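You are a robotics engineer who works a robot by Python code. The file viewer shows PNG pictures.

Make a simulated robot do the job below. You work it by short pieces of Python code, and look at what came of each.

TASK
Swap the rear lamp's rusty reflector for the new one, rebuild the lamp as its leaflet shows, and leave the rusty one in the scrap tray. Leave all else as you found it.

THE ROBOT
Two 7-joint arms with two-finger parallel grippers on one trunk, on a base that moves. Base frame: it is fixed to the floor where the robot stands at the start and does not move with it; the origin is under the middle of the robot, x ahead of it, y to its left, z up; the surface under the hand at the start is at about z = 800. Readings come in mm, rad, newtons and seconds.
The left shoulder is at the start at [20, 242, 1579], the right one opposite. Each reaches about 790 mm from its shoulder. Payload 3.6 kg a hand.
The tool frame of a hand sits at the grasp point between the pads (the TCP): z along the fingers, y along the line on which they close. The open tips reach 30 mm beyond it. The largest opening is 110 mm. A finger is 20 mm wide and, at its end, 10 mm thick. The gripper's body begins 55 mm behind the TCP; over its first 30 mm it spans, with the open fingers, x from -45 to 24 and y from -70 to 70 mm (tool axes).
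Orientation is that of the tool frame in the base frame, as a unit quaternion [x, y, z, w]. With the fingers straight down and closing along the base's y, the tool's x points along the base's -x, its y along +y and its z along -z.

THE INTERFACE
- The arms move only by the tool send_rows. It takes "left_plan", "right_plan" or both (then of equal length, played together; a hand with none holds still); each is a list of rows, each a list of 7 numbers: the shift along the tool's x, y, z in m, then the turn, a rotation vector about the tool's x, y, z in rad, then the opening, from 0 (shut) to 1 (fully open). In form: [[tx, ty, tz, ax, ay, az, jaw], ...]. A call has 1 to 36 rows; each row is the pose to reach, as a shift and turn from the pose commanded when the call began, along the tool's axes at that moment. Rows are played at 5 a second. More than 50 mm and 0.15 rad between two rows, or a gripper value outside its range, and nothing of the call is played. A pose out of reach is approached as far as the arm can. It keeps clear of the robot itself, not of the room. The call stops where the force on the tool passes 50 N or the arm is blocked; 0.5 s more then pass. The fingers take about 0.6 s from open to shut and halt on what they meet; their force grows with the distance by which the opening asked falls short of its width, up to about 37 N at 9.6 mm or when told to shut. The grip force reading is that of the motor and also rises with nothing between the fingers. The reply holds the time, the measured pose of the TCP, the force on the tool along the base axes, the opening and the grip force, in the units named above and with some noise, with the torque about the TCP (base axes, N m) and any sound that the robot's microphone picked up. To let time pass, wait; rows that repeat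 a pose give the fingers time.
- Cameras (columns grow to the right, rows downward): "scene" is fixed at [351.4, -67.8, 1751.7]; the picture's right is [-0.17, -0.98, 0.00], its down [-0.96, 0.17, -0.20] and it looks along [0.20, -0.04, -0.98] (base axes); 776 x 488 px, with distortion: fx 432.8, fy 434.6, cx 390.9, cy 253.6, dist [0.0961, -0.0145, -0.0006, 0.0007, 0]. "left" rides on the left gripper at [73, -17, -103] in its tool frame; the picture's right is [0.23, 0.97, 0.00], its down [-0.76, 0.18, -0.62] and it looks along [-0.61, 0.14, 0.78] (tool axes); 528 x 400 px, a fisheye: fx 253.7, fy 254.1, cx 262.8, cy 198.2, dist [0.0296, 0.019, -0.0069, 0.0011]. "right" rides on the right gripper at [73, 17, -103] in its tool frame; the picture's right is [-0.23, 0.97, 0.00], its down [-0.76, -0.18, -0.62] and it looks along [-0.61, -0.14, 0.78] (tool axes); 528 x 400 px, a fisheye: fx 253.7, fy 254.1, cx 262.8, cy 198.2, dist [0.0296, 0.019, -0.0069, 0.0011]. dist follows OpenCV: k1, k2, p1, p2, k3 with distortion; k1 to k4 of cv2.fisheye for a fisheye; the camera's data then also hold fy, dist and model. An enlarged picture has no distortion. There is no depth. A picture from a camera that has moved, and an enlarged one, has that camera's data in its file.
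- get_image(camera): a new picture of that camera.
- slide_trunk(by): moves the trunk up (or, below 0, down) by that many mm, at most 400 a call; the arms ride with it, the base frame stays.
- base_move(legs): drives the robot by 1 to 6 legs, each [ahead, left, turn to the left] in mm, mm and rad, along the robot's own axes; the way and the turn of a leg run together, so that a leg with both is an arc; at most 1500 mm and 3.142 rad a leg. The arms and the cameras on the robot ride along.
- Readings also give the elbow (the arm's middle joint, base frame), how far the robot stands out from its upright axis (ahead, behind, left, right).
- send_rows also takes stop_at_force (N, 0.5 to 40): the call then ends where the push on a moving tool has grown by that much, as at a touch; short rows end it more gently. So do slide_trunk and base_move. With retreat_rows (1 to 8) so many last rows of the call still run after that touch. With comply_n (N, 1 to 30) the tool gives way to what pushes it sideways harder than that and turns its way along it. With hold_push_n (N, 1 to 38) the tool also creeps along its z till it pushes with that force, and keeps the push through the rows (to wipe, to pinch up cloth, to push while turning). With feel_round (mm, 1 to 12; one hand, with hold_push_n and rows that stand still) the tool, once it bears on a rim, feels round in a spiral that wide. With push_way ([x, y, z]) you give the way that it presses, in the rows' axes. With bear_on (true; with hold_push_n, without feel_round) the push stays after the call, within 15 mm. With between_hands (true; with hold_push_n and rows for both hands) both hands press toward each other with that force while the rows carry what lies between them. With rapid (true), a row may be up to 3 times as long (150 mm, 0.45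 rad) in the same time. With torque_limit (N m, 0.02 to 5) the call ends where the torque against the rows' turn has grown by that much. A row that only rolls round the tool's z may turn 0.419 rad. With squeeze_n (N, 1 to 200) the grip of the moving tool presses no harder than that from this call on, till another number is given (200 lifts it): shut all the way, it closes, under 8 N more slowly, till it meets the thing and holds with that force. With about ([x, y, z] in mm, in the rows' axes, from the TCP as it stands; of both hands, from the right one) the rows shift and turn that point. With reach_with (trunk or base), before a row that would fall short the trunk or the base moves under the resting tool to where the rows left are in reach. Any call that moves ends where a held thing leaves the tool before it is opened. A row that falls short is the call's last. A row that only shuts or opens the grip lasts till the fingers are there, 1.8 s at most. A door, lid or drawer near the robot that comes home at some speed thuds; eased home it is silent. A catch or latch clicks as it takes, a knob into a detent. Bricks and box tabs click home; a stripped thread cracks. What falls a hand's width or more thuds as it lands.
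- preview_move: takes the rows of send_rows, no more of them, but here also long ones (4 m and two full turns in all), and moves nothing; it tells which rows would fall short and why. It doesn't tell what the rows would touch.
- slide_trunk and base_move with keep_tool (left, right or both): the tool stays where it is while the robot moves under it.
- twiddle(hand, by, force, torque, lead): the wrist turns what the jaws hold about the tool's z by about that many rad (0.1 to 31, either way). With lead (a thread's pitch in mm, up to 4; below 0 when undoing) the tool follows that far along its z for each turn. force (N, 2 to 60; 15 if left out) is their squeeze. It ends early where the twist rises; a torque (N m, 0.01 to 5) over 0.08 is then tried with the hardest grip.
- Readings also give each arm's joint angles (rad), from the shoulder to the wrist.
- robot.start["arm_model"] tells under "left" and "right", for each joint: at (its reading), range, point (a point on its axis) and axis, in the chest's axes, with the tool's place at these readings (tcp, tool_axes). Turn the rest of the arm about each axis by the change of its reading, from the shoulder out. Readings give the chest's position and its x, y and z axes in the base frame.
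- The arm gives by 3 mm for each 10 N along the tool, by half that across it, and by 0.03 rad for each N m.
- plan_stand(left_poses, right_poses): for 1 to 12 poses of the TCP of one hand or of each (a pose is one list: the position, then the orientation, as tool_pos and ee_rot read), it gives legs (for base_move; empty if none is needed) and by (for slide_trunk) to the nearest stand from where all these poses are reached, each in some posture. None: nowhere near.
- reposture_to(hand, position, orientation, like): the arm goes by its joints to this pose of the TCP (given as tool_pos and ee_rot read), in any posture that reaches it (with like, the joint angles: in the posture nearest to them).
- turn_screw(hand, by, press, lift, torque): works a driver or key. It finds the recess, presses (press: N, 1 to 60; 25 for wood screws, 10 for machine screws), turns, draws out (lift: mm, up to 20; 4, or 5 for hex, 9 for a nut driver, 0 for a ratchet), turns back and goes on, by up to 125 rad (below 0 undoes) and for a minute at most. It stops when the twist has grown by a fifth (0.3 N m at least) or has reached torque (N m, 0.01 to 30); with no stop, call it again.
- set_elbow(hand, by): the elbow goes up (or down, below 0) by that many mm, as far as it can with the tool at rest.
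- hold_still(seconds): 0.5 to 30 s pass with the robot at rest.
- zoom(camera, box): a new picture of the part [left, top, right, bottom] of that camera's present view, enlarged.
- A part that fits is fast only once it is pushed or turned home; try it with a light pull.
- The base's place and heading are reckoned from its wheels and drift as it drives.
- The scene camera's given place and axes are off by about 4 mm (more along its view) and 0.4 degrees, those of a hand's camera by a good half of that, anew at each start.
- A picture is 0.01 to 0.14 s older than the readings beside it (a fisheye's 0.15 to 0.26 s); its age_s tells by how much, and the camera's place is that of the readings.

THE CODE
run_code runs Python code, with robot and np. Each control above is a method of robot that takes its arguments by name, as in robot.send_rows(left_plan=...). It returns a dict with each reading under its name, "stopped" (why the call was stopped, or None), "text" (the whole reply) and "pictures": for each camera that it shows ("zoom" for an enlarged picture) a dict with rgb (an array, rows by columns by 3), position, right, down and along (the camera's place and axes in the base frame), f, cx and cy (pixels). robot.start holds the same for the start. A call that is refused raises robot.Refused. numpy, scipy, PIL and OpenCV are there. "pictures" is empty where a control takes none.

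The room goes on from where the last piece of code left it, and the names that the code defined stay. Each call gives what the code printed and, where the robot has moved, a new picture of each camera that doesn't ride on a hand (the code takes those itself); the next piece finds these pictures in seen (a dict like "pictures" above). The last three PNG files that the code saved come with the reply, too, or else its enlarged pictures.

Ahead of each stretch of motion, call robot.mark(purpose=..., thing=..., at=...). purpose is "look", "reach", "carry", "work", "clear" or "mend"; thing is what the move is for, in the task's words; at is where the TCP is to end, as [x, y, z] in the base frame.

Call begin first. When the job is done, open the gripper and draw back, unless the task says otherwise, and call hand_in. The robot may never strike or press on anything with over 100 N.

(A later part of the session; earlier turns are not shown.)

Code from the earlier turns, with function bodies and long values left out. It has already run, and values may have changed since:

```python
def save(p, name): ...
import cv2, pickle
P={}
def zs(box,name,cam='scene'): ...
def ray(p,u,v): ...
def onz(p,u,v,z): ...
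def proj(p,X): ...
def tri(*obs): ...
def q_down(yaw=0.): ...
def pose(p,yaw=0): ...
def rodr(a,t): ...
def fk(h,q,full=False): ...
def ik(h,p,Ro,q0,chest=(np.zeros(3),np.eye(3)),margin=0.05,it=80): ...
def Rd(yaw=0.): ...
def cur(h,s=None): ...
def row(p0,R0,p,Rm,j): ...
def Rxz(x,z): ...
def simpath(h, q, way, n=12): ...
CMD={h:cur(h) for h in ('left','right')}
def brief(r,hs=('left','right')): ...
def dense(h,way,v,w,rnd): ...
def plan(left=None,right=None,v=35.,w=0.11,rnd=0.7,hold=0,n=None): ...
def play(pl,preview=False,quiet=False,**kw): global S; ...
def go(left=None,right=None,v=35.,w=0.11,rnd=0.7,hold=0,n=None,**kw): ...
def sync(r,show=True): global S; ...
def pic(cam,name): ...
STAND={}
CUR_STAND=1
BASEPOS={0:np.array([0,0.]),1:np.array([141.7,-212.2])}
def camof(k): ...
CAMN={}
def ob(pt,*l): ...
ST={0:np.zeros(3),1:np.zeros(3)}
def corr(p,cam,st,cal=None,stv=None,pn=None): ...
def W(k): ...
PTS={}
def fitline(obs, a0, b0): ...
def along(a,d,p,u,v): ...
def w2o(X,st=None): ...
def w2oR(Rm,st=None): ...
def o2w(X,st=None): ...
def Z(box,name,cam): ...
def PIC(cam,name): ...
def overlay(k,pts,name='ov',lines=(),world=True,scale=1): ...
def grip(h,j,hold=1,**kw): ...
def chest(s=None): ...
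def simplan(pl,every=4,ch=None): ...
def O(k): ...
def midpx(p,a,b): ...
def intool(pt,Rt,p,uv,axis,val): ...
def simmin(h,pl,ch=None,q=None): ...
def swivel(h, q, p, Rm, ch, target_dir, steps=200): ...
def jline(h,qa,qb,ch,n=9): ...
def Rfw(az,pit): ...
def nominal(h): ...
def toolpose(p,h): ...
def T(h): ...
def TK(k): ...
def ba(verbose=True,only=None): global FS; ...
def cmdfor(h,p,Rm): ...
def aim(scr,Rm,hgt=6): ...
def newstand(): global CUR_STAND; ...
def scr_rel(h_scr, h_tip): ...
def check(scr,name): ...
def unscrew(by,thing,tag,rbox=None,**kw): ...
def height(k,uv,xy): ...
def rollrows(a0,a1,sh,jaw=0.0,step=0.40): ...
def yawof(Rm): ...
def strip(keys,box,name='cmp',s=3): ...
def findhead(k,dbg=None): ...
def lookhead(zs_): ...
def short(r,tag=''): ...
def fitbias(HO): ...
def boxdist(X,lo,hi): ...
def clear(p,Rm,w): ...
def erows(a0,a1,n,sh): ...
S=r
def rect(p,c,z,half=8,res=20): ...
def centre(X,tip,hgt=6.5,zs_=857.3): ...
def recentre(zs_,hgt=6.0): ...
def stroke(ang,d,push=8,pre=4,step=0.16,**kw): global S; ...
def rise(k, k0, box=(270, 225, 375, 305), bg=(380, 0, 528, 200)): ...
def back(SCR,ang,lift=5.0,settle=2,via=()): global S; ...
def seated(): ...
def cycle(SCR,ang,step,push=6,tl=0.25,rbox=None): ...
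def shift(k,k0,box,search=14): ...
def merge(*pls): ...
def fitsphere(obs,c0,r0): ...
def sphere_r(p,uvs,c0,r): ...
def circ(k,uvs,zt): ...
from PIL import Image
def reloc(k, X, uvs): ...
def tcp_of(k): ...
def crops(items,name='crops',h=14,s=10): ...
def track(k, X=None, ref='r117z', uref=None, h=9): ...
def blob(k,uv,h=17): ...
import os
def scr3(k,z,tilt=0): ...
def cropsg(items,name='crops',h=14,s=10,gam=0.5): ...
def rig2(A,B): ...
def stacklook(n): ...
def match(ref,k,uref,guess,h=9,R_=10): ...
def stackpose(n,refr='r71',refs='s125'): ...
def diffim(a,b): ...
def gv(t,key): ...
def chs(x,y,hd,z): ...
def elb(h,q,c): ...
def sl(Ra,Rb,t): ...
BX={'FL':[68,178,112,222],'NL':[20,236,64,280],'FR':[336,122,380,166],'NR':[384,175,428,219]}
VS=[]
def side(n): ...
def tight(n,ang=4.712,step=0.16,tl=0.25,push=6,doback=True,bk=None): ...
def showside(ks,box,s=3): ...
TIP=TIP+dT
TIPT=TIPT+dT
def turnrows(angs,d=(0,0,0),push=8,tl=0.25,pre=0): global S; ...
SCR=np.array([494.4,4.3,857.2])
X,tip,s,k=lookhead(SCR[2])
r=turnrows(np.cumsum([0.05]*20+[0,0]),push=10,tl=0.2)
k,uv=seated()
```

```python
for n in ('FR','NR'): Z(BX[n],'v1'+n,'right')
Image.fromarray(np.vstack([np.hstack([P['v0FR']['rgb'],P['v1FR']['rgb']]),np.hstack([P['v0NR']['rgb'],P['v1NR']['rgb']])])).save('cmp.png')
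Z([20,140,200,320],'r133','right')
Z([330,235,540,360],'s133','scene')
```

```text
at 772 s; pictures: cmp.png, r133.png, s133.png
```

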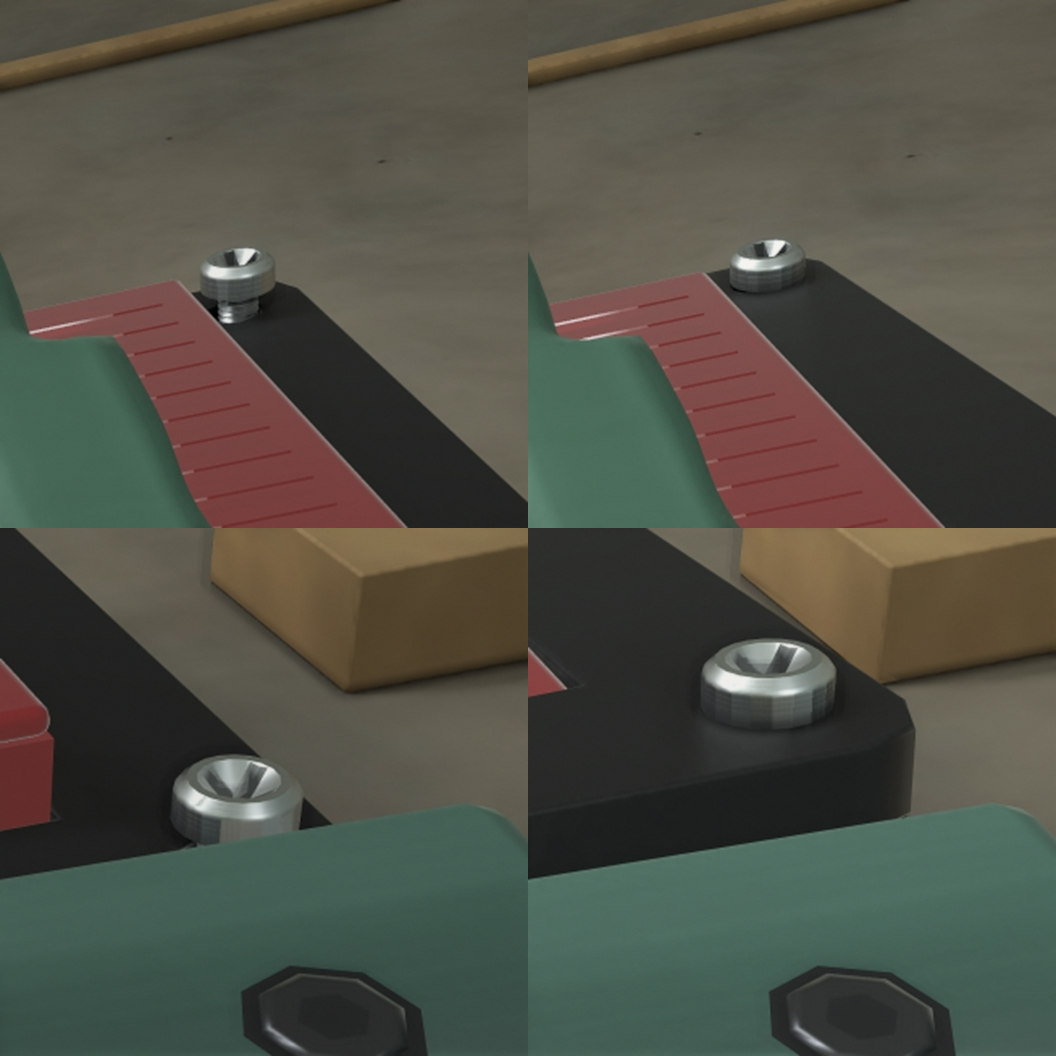

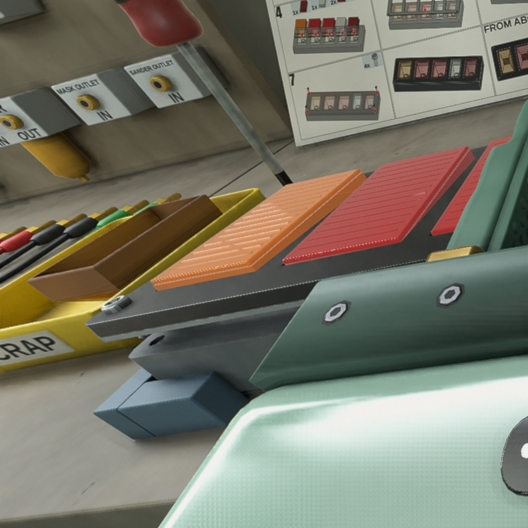

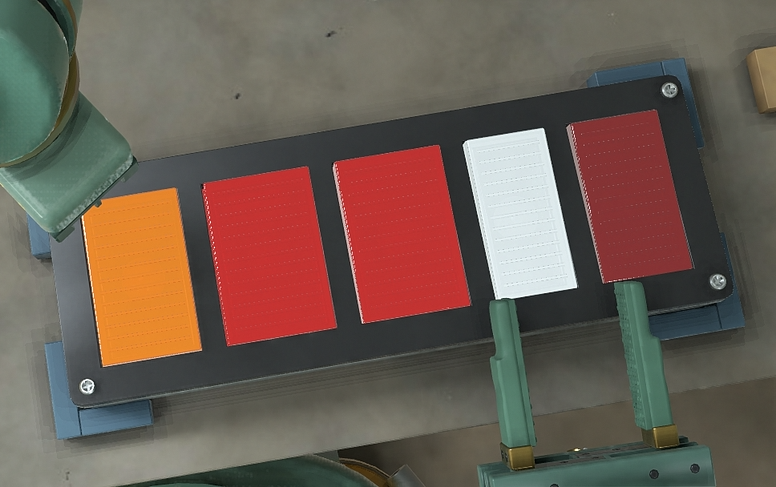

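```python
robot.mark(purpose='mend',thing='far left screw',at=list(CMD['left'][0]))
r=turnrows(-np.cumsum([0.1]*30),push=6,tl=0.4)
Z(BX['NL'],'v2NL','right'); Z(BX['FR'],'v2FR','right'); Z(BX['NR'],'v2NR','right')
Image.fromarray(np.vstack([np.hstack([P['v0'+n]['rgb'] for n in ('NL','FR','NR')]),np.hstack([P['v2'+n]['rgb'] for n in ('NL','FR','NR')])])).save('cmp.png')
```

```text
turn t 778.3 None tip [495.29   3.3  852.25] ax [0.3  0.32] F [0.1, 0.7, 5.2] T [0.12, -0.06, -0.04] q2,7 0.148 0.723 []
   turned 3.293 w 31.7
at 778 s; pictures: scene, v2FR.png, v2NR.png, cmp.png
```

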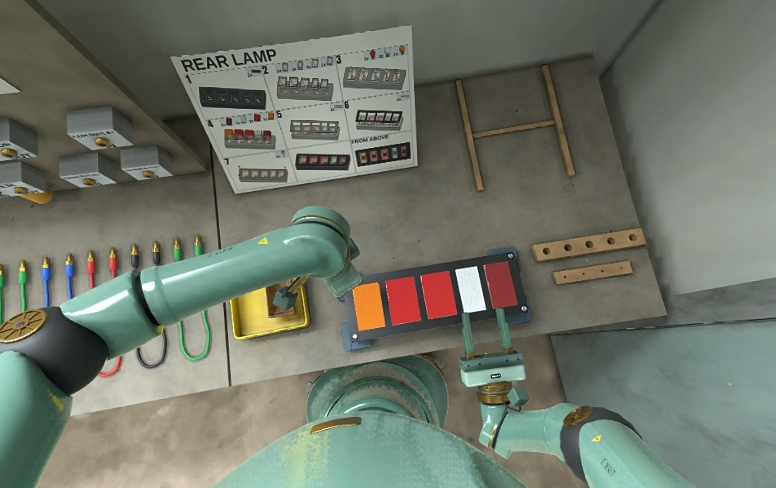

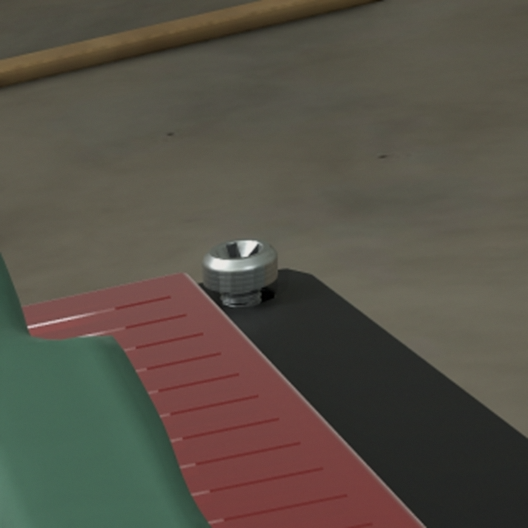

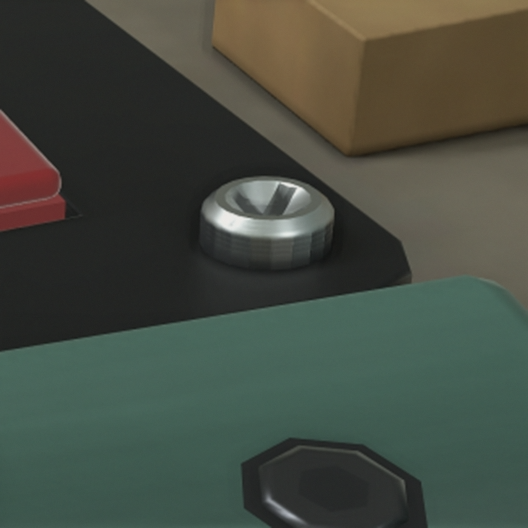

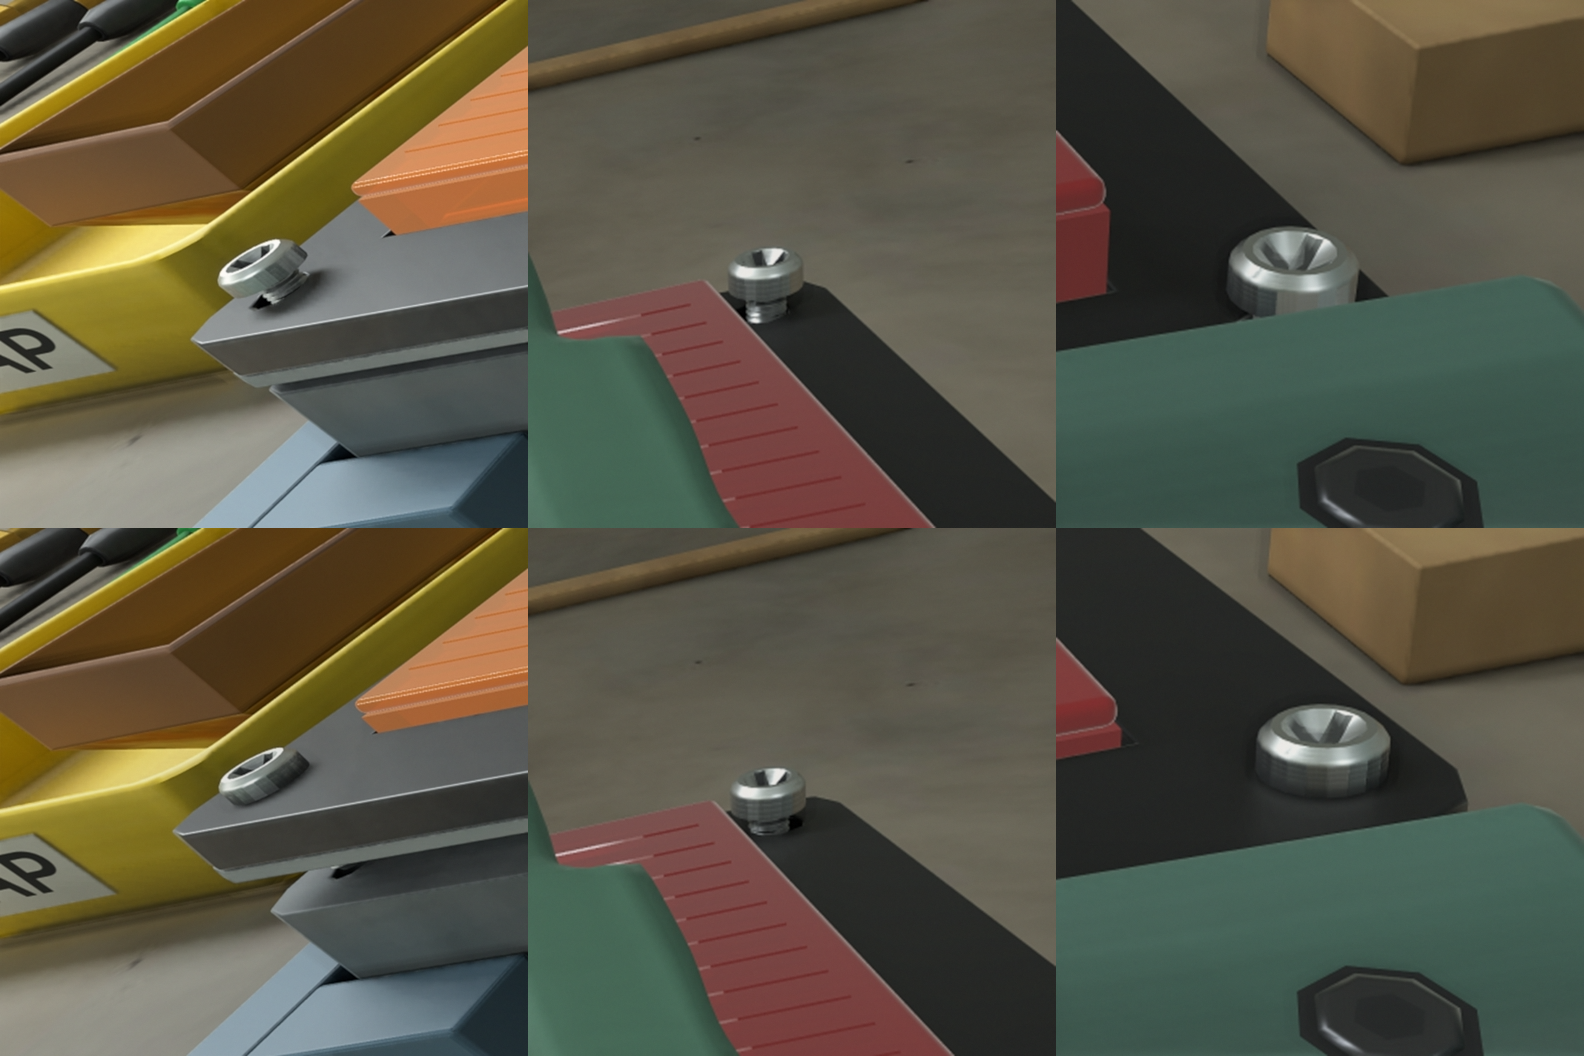

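```python
r=turnrows(-np.cumsum([0.1]*18),push=6,tl=0.4)
def corners(tag):
    for n in ('NL','FR','NR'): Z(BX[n],tag+n,'right')
    Image.fromarray(np.vstack([np.hstack([P['v0'+n]['rgb'] for n in ('NL','FR','NR')]),np.hstack([P[tag+n]['rgb'] for n in ('NL','FR','NR')])])).save('cmp.png')
    for n in ('NL','FR','NR'): os.remove(tag+n+'.png')
corners('v3')
```

```text
turn t 782.3 None tip [494.9    2.49 853.44] ax [0.53 0.32] F [0.2, 1.2, 7.0] T [0.09, -0.04, -0.04] q2,7 0.141 2.508 []
   turned 4.487 w 31.7
at 782 s; pictures: scene, cmp.png
```

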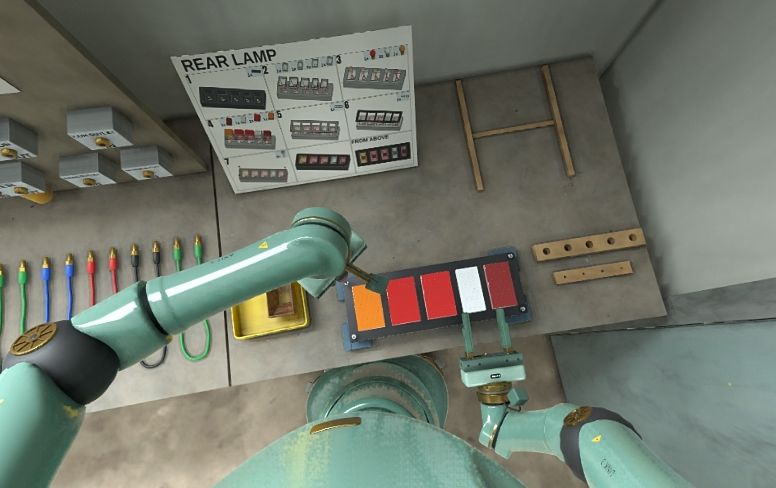

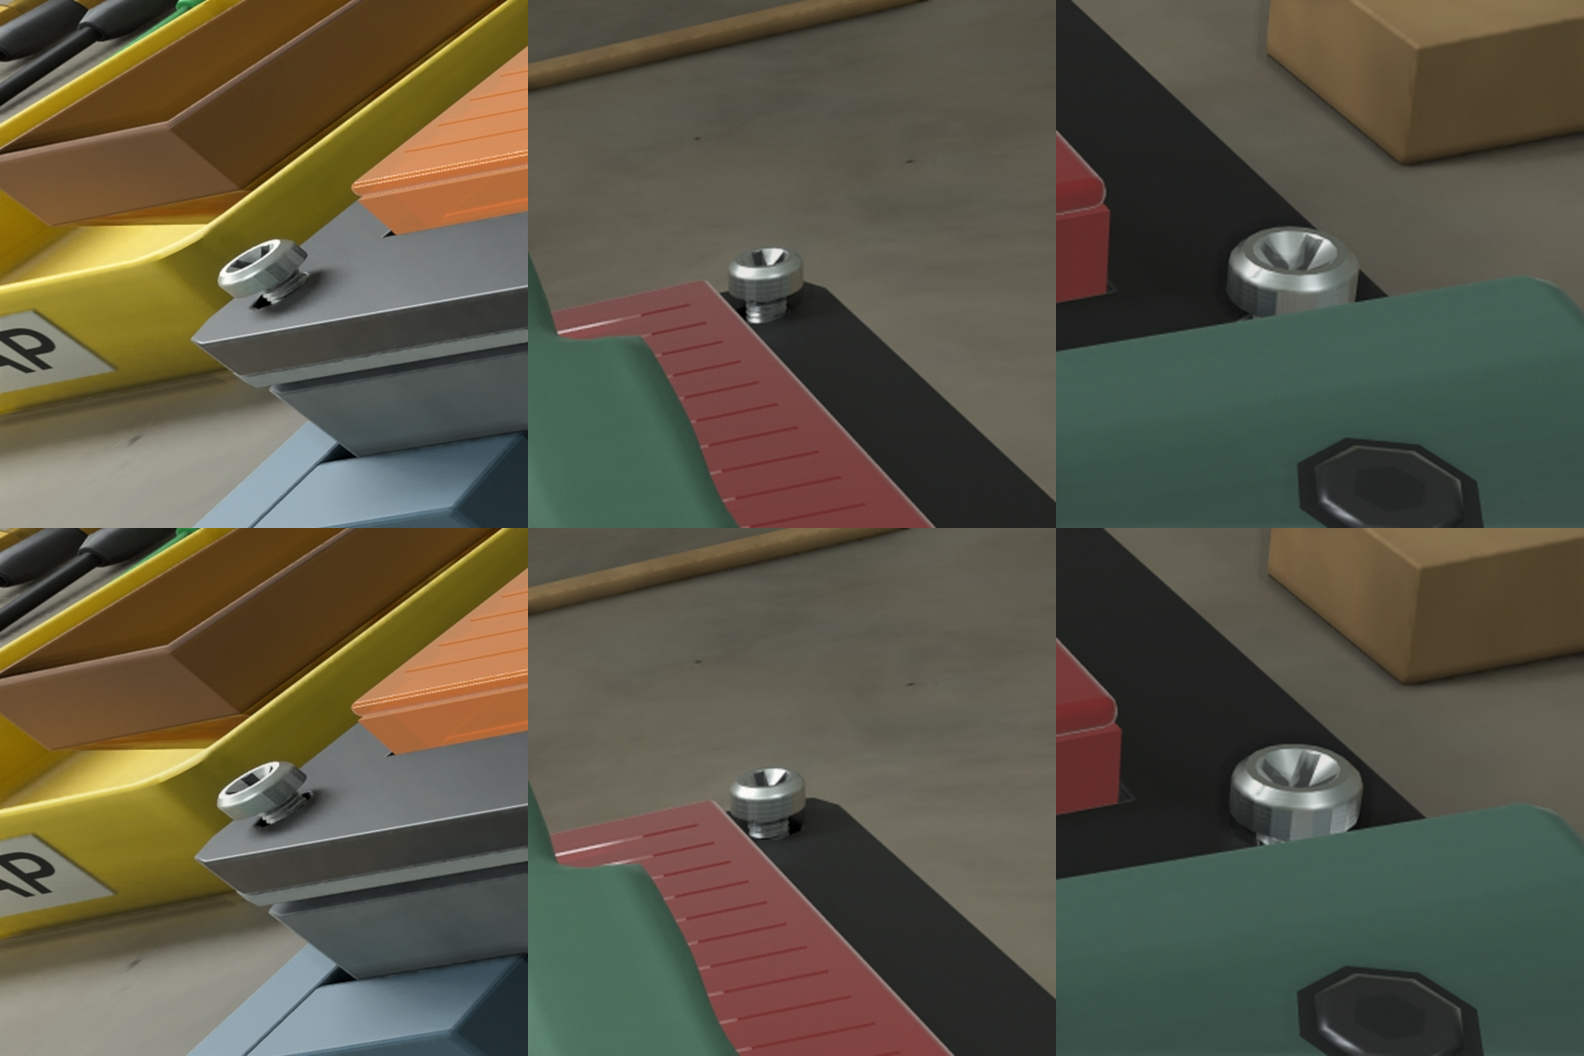

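```python
for nm in ('FL','NL'):
    c=chs(143,-211,-0.451,1464); q=np.array([0.6,0.4,-1.0,1.8,1.3,-2.0,0.])
    X=PTS[nm].copy(); X[2]=857+166
    q,e,er=ik('left',X,Rd(-0.45),q,c,margin=0.03); print(nm,q,elb('left',q,c),round(e,1))
SCR=w2o(np.array([384.5,1.8,860.])); print(SCR)
SCR=SCR+[-0.5,0.8,0]
pt,Rt=CMD['left']
robot.mark(purpose='reach',thing='near left screw',at=list(SCR+[0,0,171]))
r=back(SCR,0.36,lift=5.5,via=[pt+[0,0,18],np.array([400,4,1038.])]); short(r,'hover')
X,tip,s,k=lookhead(SCR[2]); print('look',X,X-tip,round(s,1)); save(P[k],'h.png')
k=side('NL'); save(P[k],'v.png')
Z([335,262,420,345],'s134','scene')
```

```text
FL [-0.17  1.15 -0.56  2.15  1.21 -1.5   1.24] [ 391.  249. 1320.] 0.0
NL [-0.38  1.19 -0.7   2.39  0.87 -1.47  1.52] [ 366.  266. 1332.] 0.0
[385.55   3.8  860.  ]
hover t 784.2 None tip [386.5    3.39 863.78] ax [0.16 0.18] F [0.7, -0.3, -0.8] T [0.0, -0.02, 0.01] q2,7 0.215 2.548 []
look [384.99   3.8  860.  ] [-1.51  0.4  -3.78] 3.3
at 784 s; pictures: scene, h.png, v.png, s134.png
```

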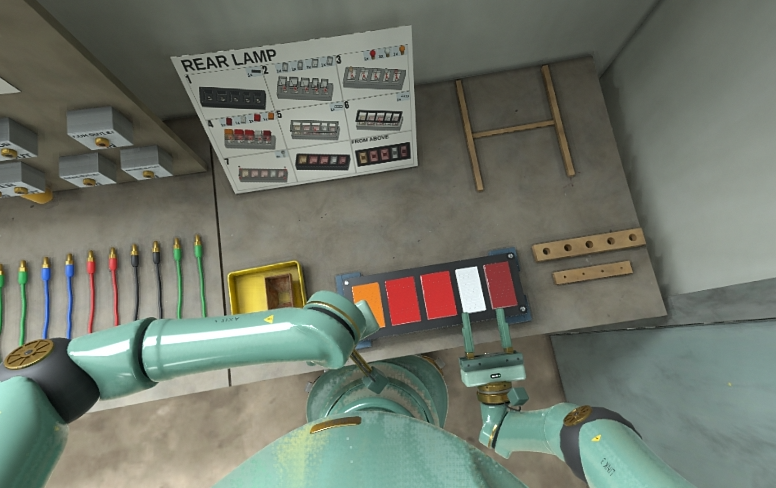

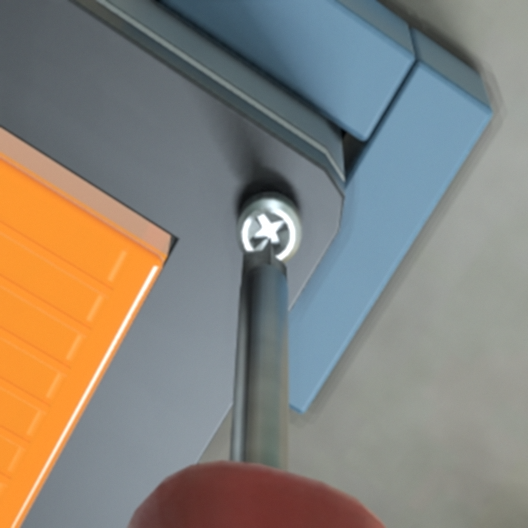

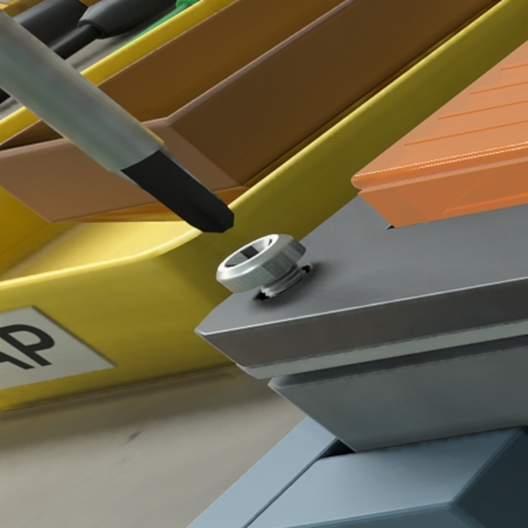

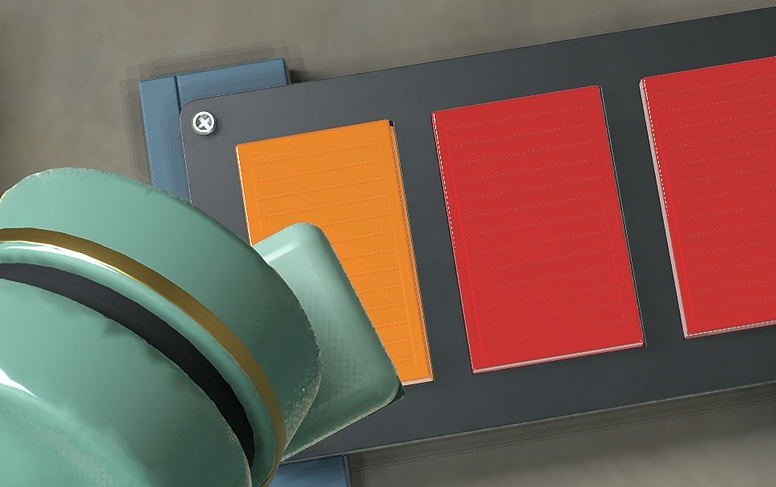

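```python
robot.mark(purpose='work',thing='near left screw',at=list(SCR+[0,0,162]))
r=tight('NL',doback=False)
if r and not r['stopped']:
    SCR=np.array([384.6,4.4,859.5]); r=tight('NL')
showside(VS[-3:],[170,200,350,400])
```

```text
look [384.99   3.8  860.  ] [-1.51  0.4  -3.78] 3.3
turn t 791.2 None tip [384.72   5.16 855.52] ax [0.42 0.12] F [0.6, 1.0, 3.8] T [0.02, -0.1, 0.0] q2,7 0.141 -2.119 []
   head at (266, 253)
look [385.78   4.34 859.5 ] [-0.44  1.21 -4.77] 3.2
turn t 802.1 None tip [385.47   4.05 855.74] ax [ 0.25 -0.1 ] F [0.1, 0.1, 4.4] T [0.04, 0.04, -0.01] q2,7 0.127 -2.121 []
   head at (265, 253)
at 802 s; pictures: scene, h.png, v.png
```

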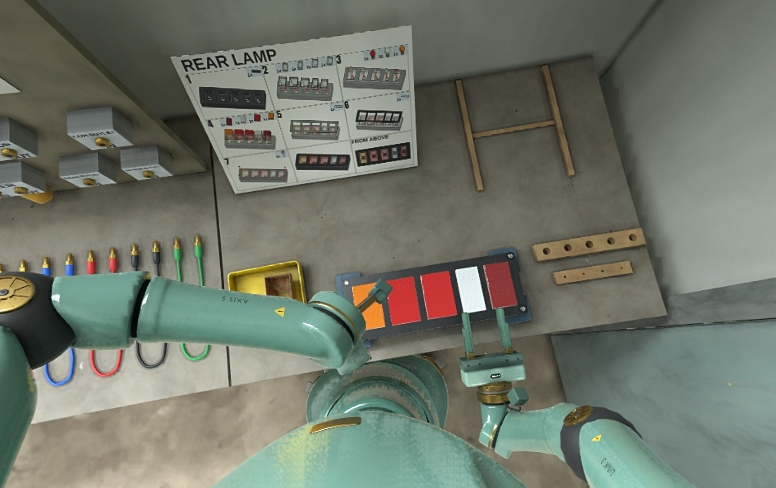

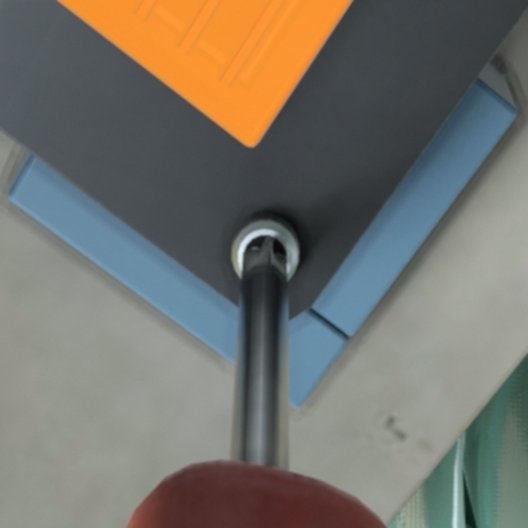

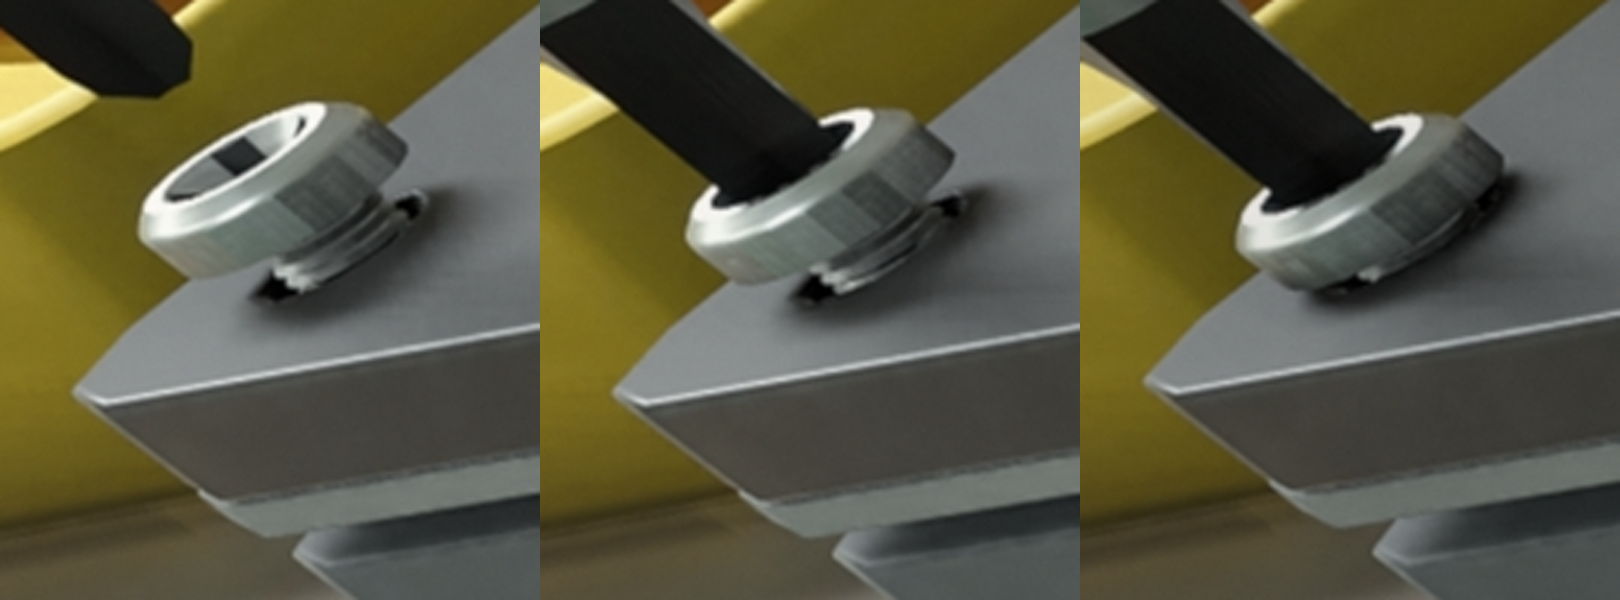

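```python
def warp_to(ka,kb,X):
    # picture ka as seen in kb's view, exact at the depth of X
    a,b=O(ka),O(kb); n=np.array(b['along']); us=[(0,0),(527,0),(527,527),(0,527)]; pts=[]
    for u in us:
        o,d=ray(b,*u); pts.append(o+d*((X-o)@n)/(d@n))
    H=cv2.getPerspectiveTransform(np.float32(proj(a,np.array(pts))),np.float32(us))
    return cv2.warpPerspective(P[ka]['rgb'],H,(528,528),flags=cv2.INTER_CUBIC)
for k in ('r60','c41'): CAMN[k]='right'; STAND[k]=3
XN=np.array([380,6,850.])
ims=[warp_to('r60','v0NL',XN),warp_to('c41','v0NL',XN),P['v0NL']['rgb'],warp_to(VS[-1],'v0NL',XN)]
out=[cv2.resize(i[170:470,160:400],None,fx=1.7,fy=1.7,interpolation=cv2.INTER_CUBIC) for i in ims]
im=np.hstack(out)
for y in range(0,im.shape[0],50): im[y,::4]=(0,255,0)
Image.fromarray(im).save('cmp.png')
```

```text
at 802 s; pictures: cmp.png
```

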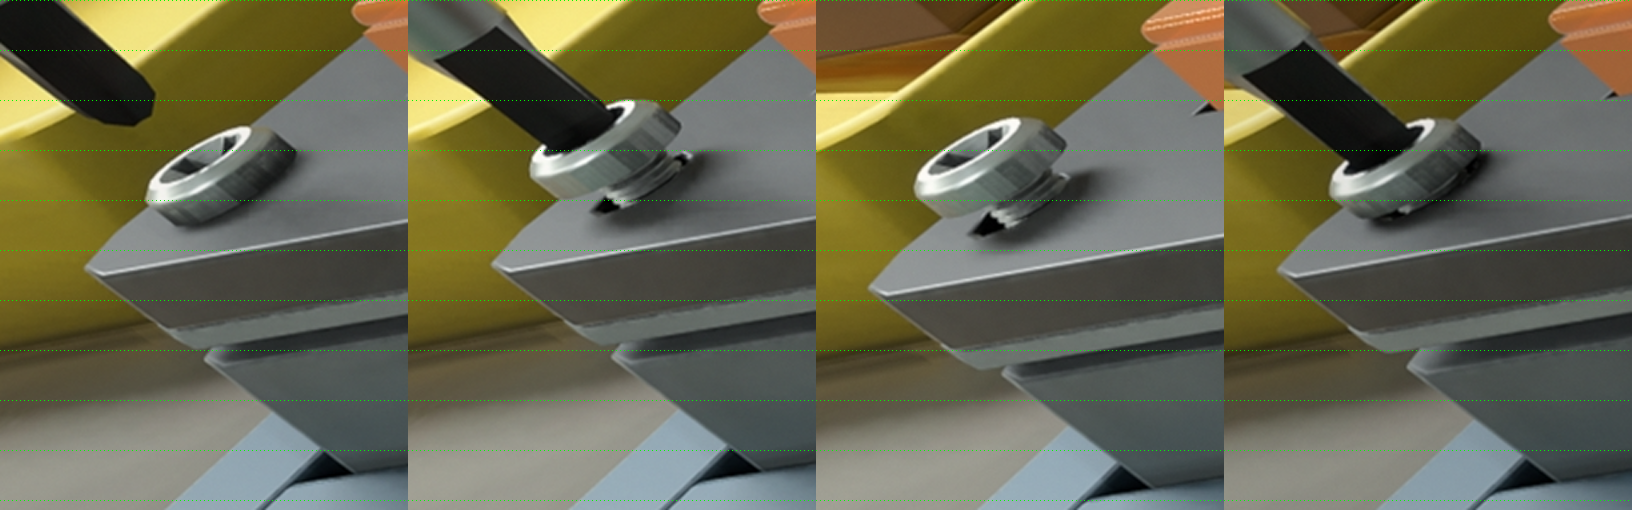

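```python
for z in (859.0,858.5):
    SCR=np.array([384.6,4.8,z]); r=tight('NL')
    if not r or r['stopped']: break
def nlcmp():
    ims=[warp_to('r60','v0NL',XN),P['v0NL']['rgb'],warp_to(VS[-2],'v0NL',XN),warp_to(VS[-1],'v0NL',XN)]
    im=np.hstack([cv2.resize(i[170:470,160:400],None,fx=1.7,fy=1.7,interpolation=cv2.INTER_CUBIC) for i in ims])
    for y in range(0,im.shape[0],50): im[y,::4]=(0,255,0)
    Image.fromarray(im).save('v.png')
nlcmp(); corners('v4')
```

```text
look [384.89   3.01 859.  ] [-0.32  1.61 -4.07] 3.2
turn t 812.7 None tip [385.66   3.74 854.74] ax [-0.13  0.14] F [0.9, -0.3, 4.1] T [0.02, 0.07, -0.01] q2,7 0.099 -2.121 []
   head at (265, 253)
look [384.55   3.18 858.5 ] [-1.51  1.51 -3.93] 3.3
turn t 823.3 None tip [386.14   3.63 853.15] ax [0.2  0.35] F [0.2, 0.7, 4.4] T [0.11, 0.02, 0.01] q2,7 0.075 -2.105 []
   head at (265, 253)
at 823 s; pictures: scene, h.png, v.png, cmp.png
```

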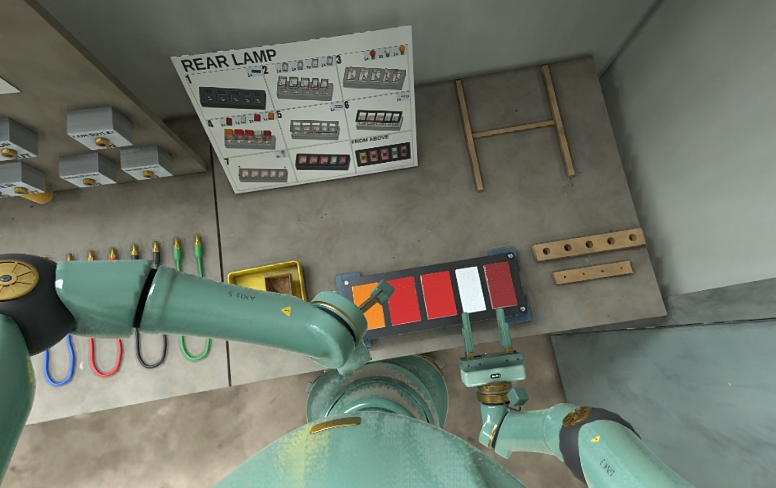

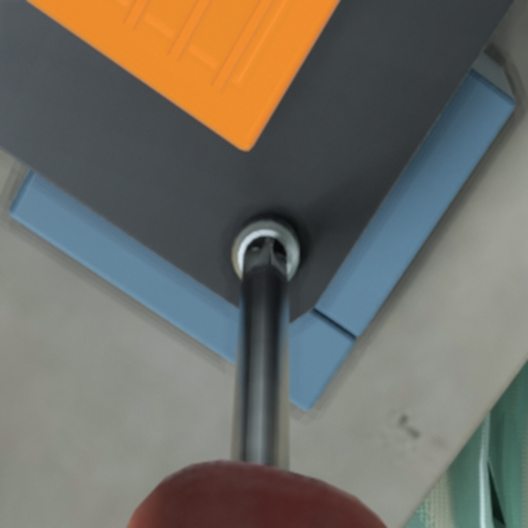

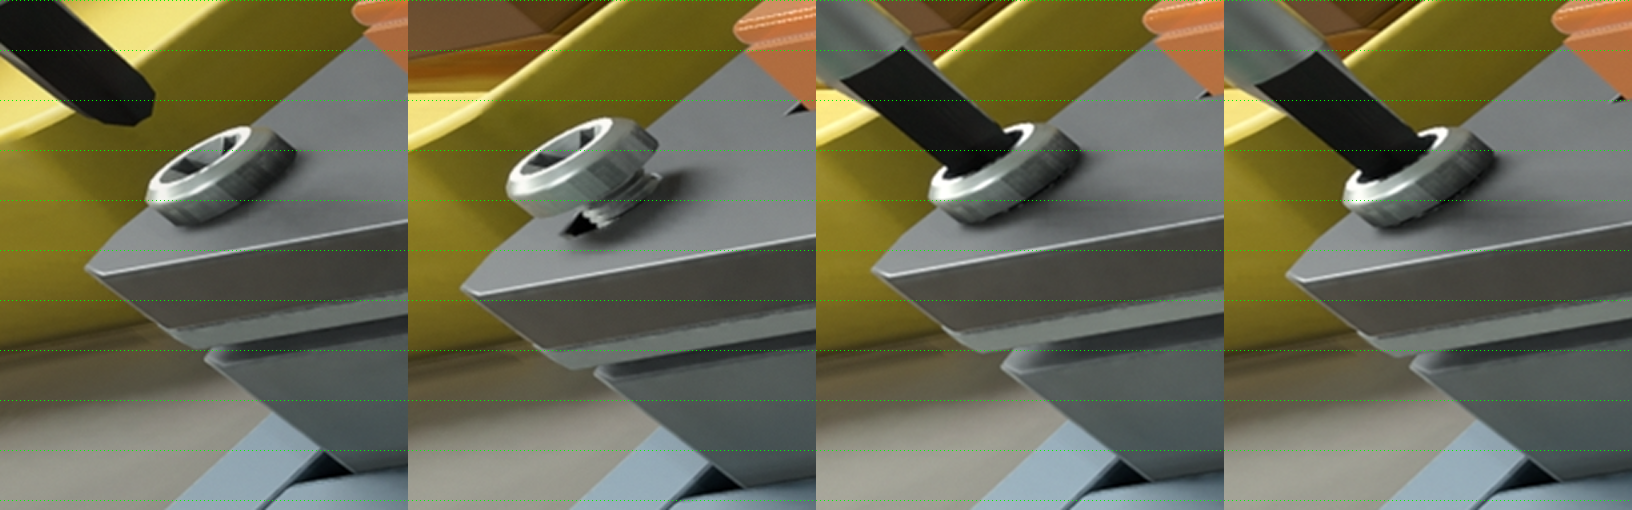

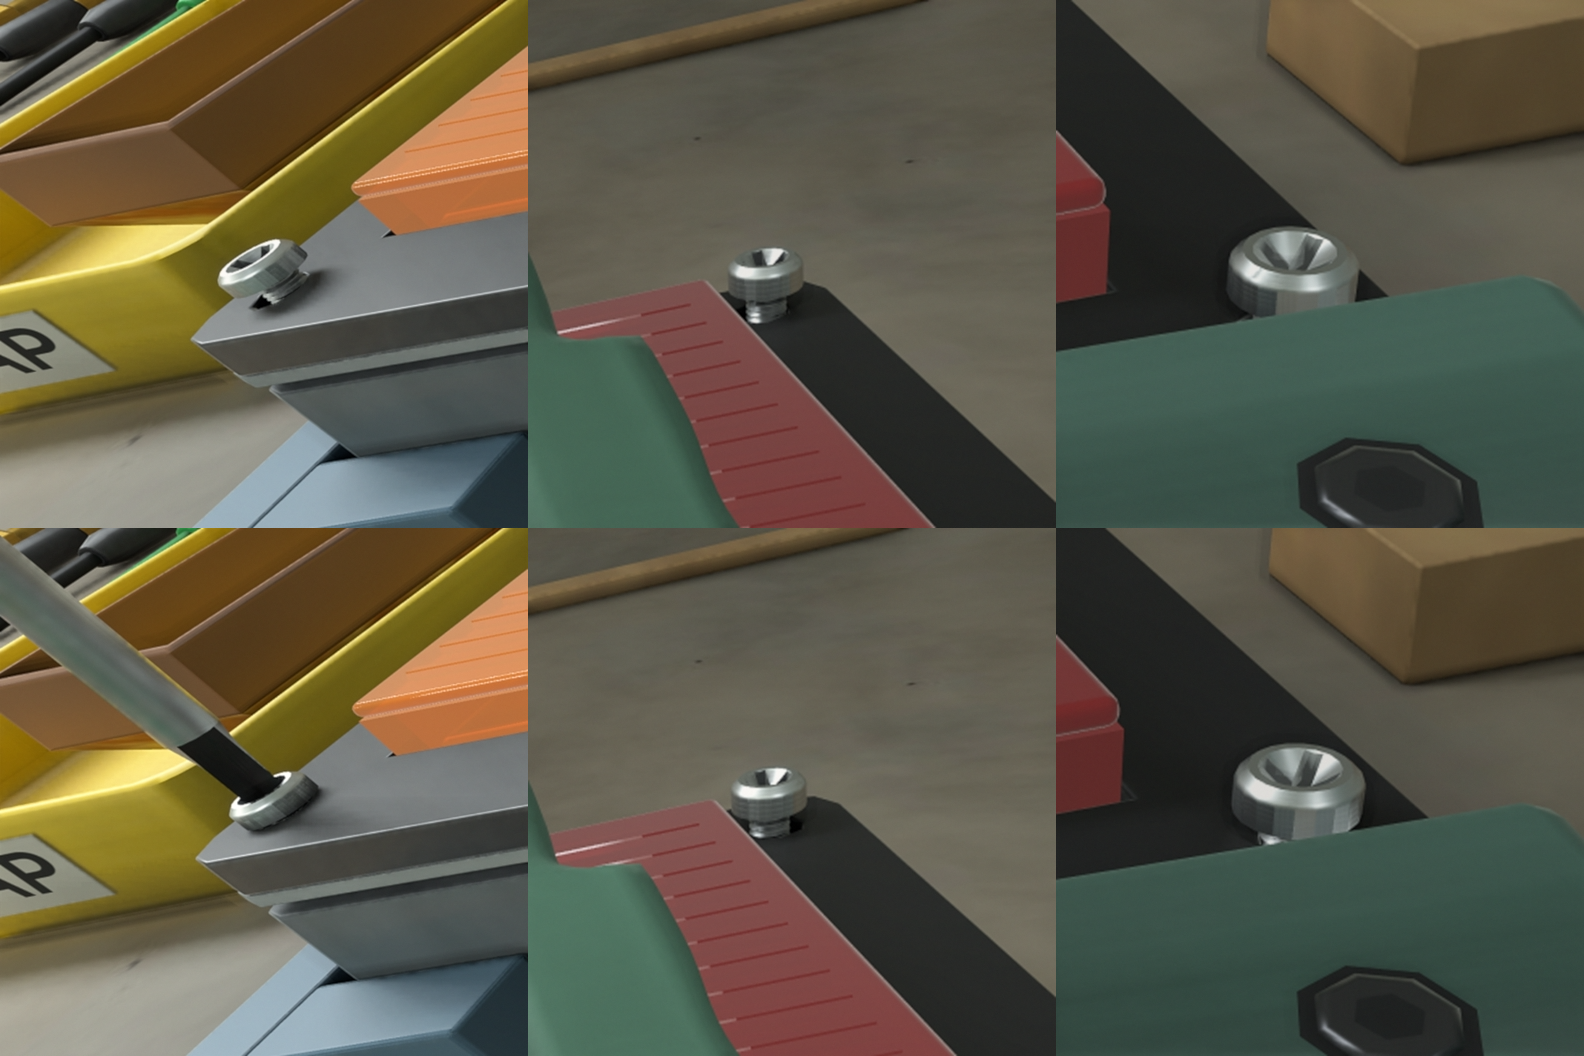

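```python
robot.mark(purpose='reach',thing='near right screw',at=[383,-343,1031])
pt,Rt=CMD['left']
r=back(np.r_[(pt+Rt@TIPT)[:2],858.],-4.55,lift=28,settle=0); short(r,'up')
b=np.array(S['robot x, y, heading']); th=-0.451-b[2]
dw=np.array([143,-211.])-b[:2]; c_,s_=np.cos(b[2]),np.sin(b[2]); db=np.array([[c_,s_],[-s_,c_]])@dw
Mx=np.array([[np.sin(th),-(1-np.cos(th))],[1-np.cos(th),np.sin(th)]])/th
leg=np.linalg.solve(Mx,db); print(db,leg,th)
for t in (0.25,0.5,0.75,1):
    a=th*t; print(b[:2]+np.array([[np.sin(a),-(1-np.cos(a))],[1-np.cos(a),np.sin(a)]])/th@leg)
print(BASEPOS,ST)
```

```text
up t 826.9 None tip [384.96   4.7  884.72] ax [-0.13  0.02] F [0.1, -0.2, -1.0] T [0.0, -0.03, 0.02] q2,7 0.138 2.477 []
[   8.59 -217.56] [  58.16 -211.79] -0.457
[144.59 -47.16]
[ 149.88 -101.78]
[ 148.91 -156.65]
[ 141.69 -211.06]
{0: array([0., 0.]), 1: array([ 141.7, -212.2]), 2: array([ 143. , -211.3]), 3: array([133. ,   6.8])} {0: array([0., 0., 0.]), 1: array([-1.63, -3.64,  0.53]), 2: array([-2.99, -4.2 ,  1.1 ]), 3: array([-1.06, -2.55,  2.18])}
at 827 s; pictures: scene
```

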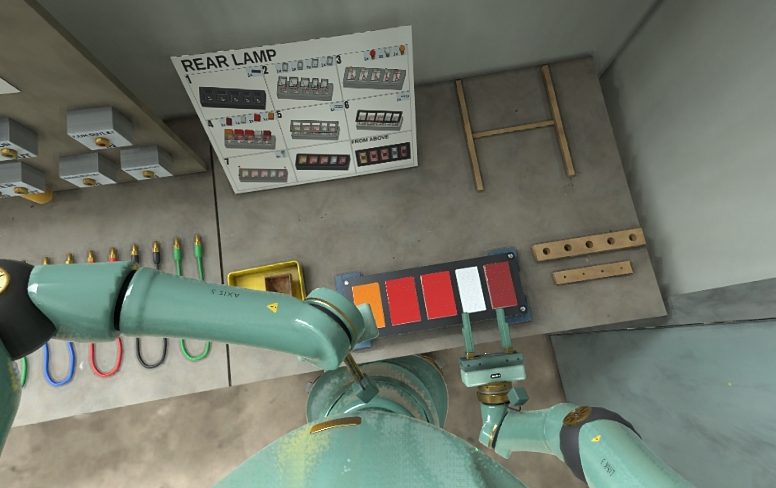

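```python
dw=np.array([140,-211.])-b[:2]; db=np.array([[c_,s_],[-s_,c_]])@dw; leg=np.linalg.solve(Mx,db)
r=robot.base_move(legs=[[float(leg[0]),float(leg[1]),float(th)]]); sync(r); newstand()
CMD['left']=T('left'); pt,Rt=CMD['left']; print('tip',pt+Rt@TIP, np.degrees(yawof(Rt)))
PIC('right','r135'); PIC('left','l135')
print(proj(W('r135'),[[494.5,1.3,857],[384.5,2,857],[492.9,-343.9,859],[383.2,-343.6,859]]))
print(proj(W('l135'),[[383.2,-343.6,860]]))
```

```text
t 828.9 stopped: None
  left [ 367.2 -323.1 1053.5] dp [0. 0. 0.] dr(mrad) [0. 0. 0.] F [0.2, 0.3, -0.9] T [-0.05, 0.03, -0.02] w 31.9 gf 35.8
     q [ 1.22  0.14 -1.99  1.87  1.5  -1.5   2.48] elbow [533.3, -108.7, 1340.6]
  right [ 237.5 -543.6  901.7] dp [0. 0. 0.] dr(mrad) [0. 0. 0.] F [-0.3, 1.3, -0.3] T [0.01, 0.01, -0.03] w 55.0 gf 0.0
     q [ 0.17  0.31 -2.02  0.65 -0.34 -2.28  0.54] elbow [66.9, -519.0, 1160.2]
  base [140.7, -210.1, -0.433] out [383.0, 286.0, 326.0, 381.0] chest [145.3, -213.0, 1465.8] [0.9061, -0.4228, -0.01]
  >> stops so far: 1
stand 4 [-0.58 -2.53  2.18]
tip [ 367.16 -324.58  885.17] -16.431612093019194
[[-55.14 278.29]
 [-84.95 320.99]
 [ 76.1  204.23]
 [ 55.34 244.73]]
[[247.02 105.06]]
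at 829 s; pictures: scene, r135.png, l135.png
```

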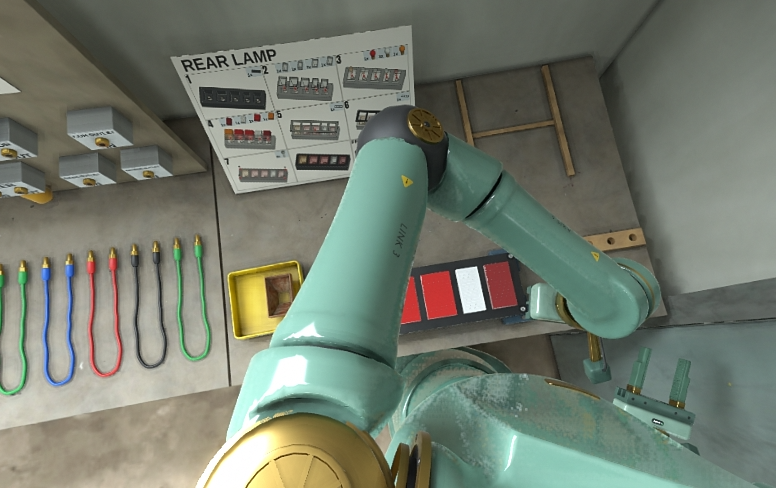

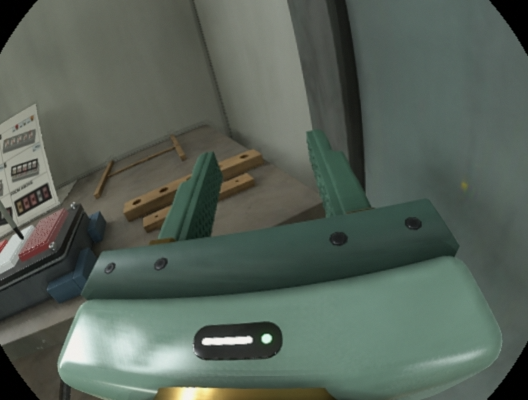

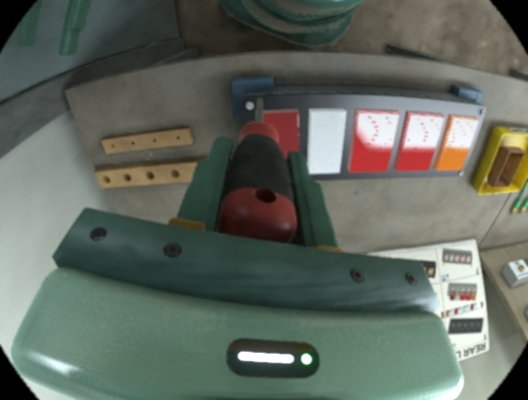

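```python
print(S['time_s'],CUR_STAND,CMD['left'][0])
Z([225,80,285,140],'l136','left')
BX['FR']=[54,182,98,226]; BX['NR']=[33,223,77,267]
for n in ('FR','NR'): Z(BX[n],'w0'+n,'right'); os.remove('w0'+n+'.png')
Image.fromarray(np.hstack([P['w0FR']['rgb'],P['w0NR']['rgb']])).save('cmp.png')
print(proj(W('l136'),[[383.2,-343.6,860]]))
```

```text
828.9 4 [ 367.08 -323.95 1051.17]
[[201.44 233.04]]
at 829 s; pictures: l136.png, cmp.png
```

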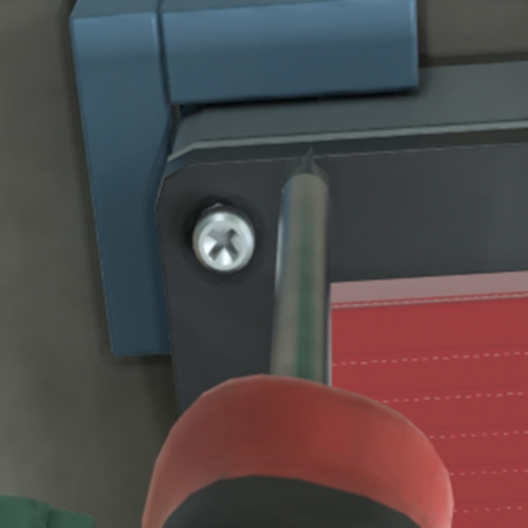

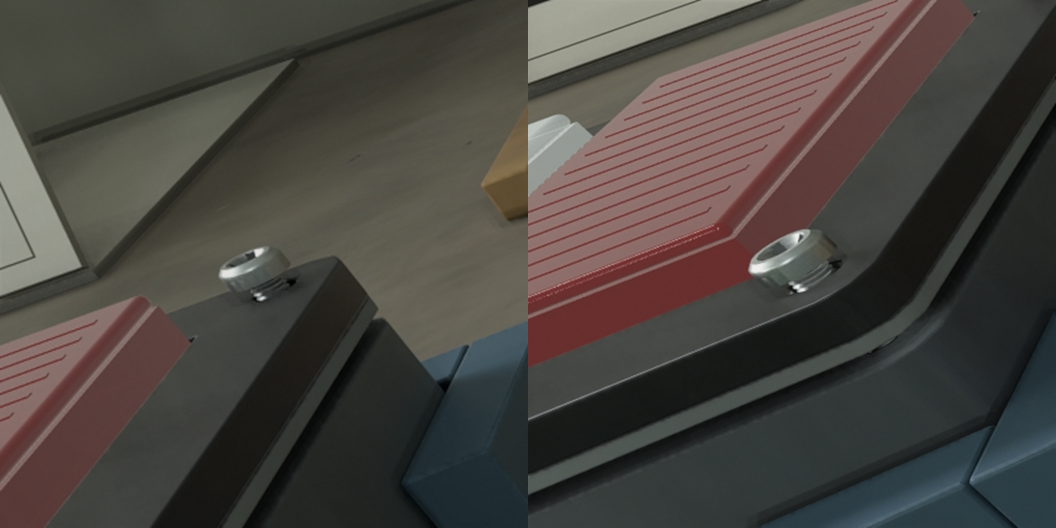

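```python
XNR=onz(O('l136'),224,243,860); print(XNR, w2o(np.array([383.2,-343.6,860])))
ST[CUR_STAND][:2]+= (w2o(np.array([383.2,-343.6,860]))-XNR)[:2]; print(ST[CUR_STAND], w2o(np.array([383.2,-343.6,860])))
SCR=XNR.copy()
pt,Rt=CMD['left']
r=back(SCR,0.0,lift=5.5,via=[np.r_[SCR[:2]+[-3,3],1042.]]); short(r,'hover'); print(r['left_joint angles'],r['left_elbow'])
X,tip,s,k=lookhead(SCR[2]); print('look',X,X-tip,round(s,1)); save(P[k],'h.png')
k=side('NR'); save(P[k],'v.png')
```

```text
[ 385.15 -338.42  860.  ] [ 383.5 -341.6  860. ]
[-2.23 -5.71  2.18] [ 385.15 -338.43  860.  ]
hover t 830.1 None tip [ 382.71 -337.63  866.54] ax [ 0.05 -0.09] F [-0.1, -0.1, -2.0] T [0.04, -0.01, 0.02] q2,7 0.124 2.368 []
[1.178, 0.124, -1.976, 1.752, 1.487, -1.461, 2.368] [528.5, -108.7, 1329.1]
look [ 383.95 -339.93  860.  ] [ 1.24 -2.3  -6.54] 4.3
at 830 s; pictures: scene, h.png, v.png
```

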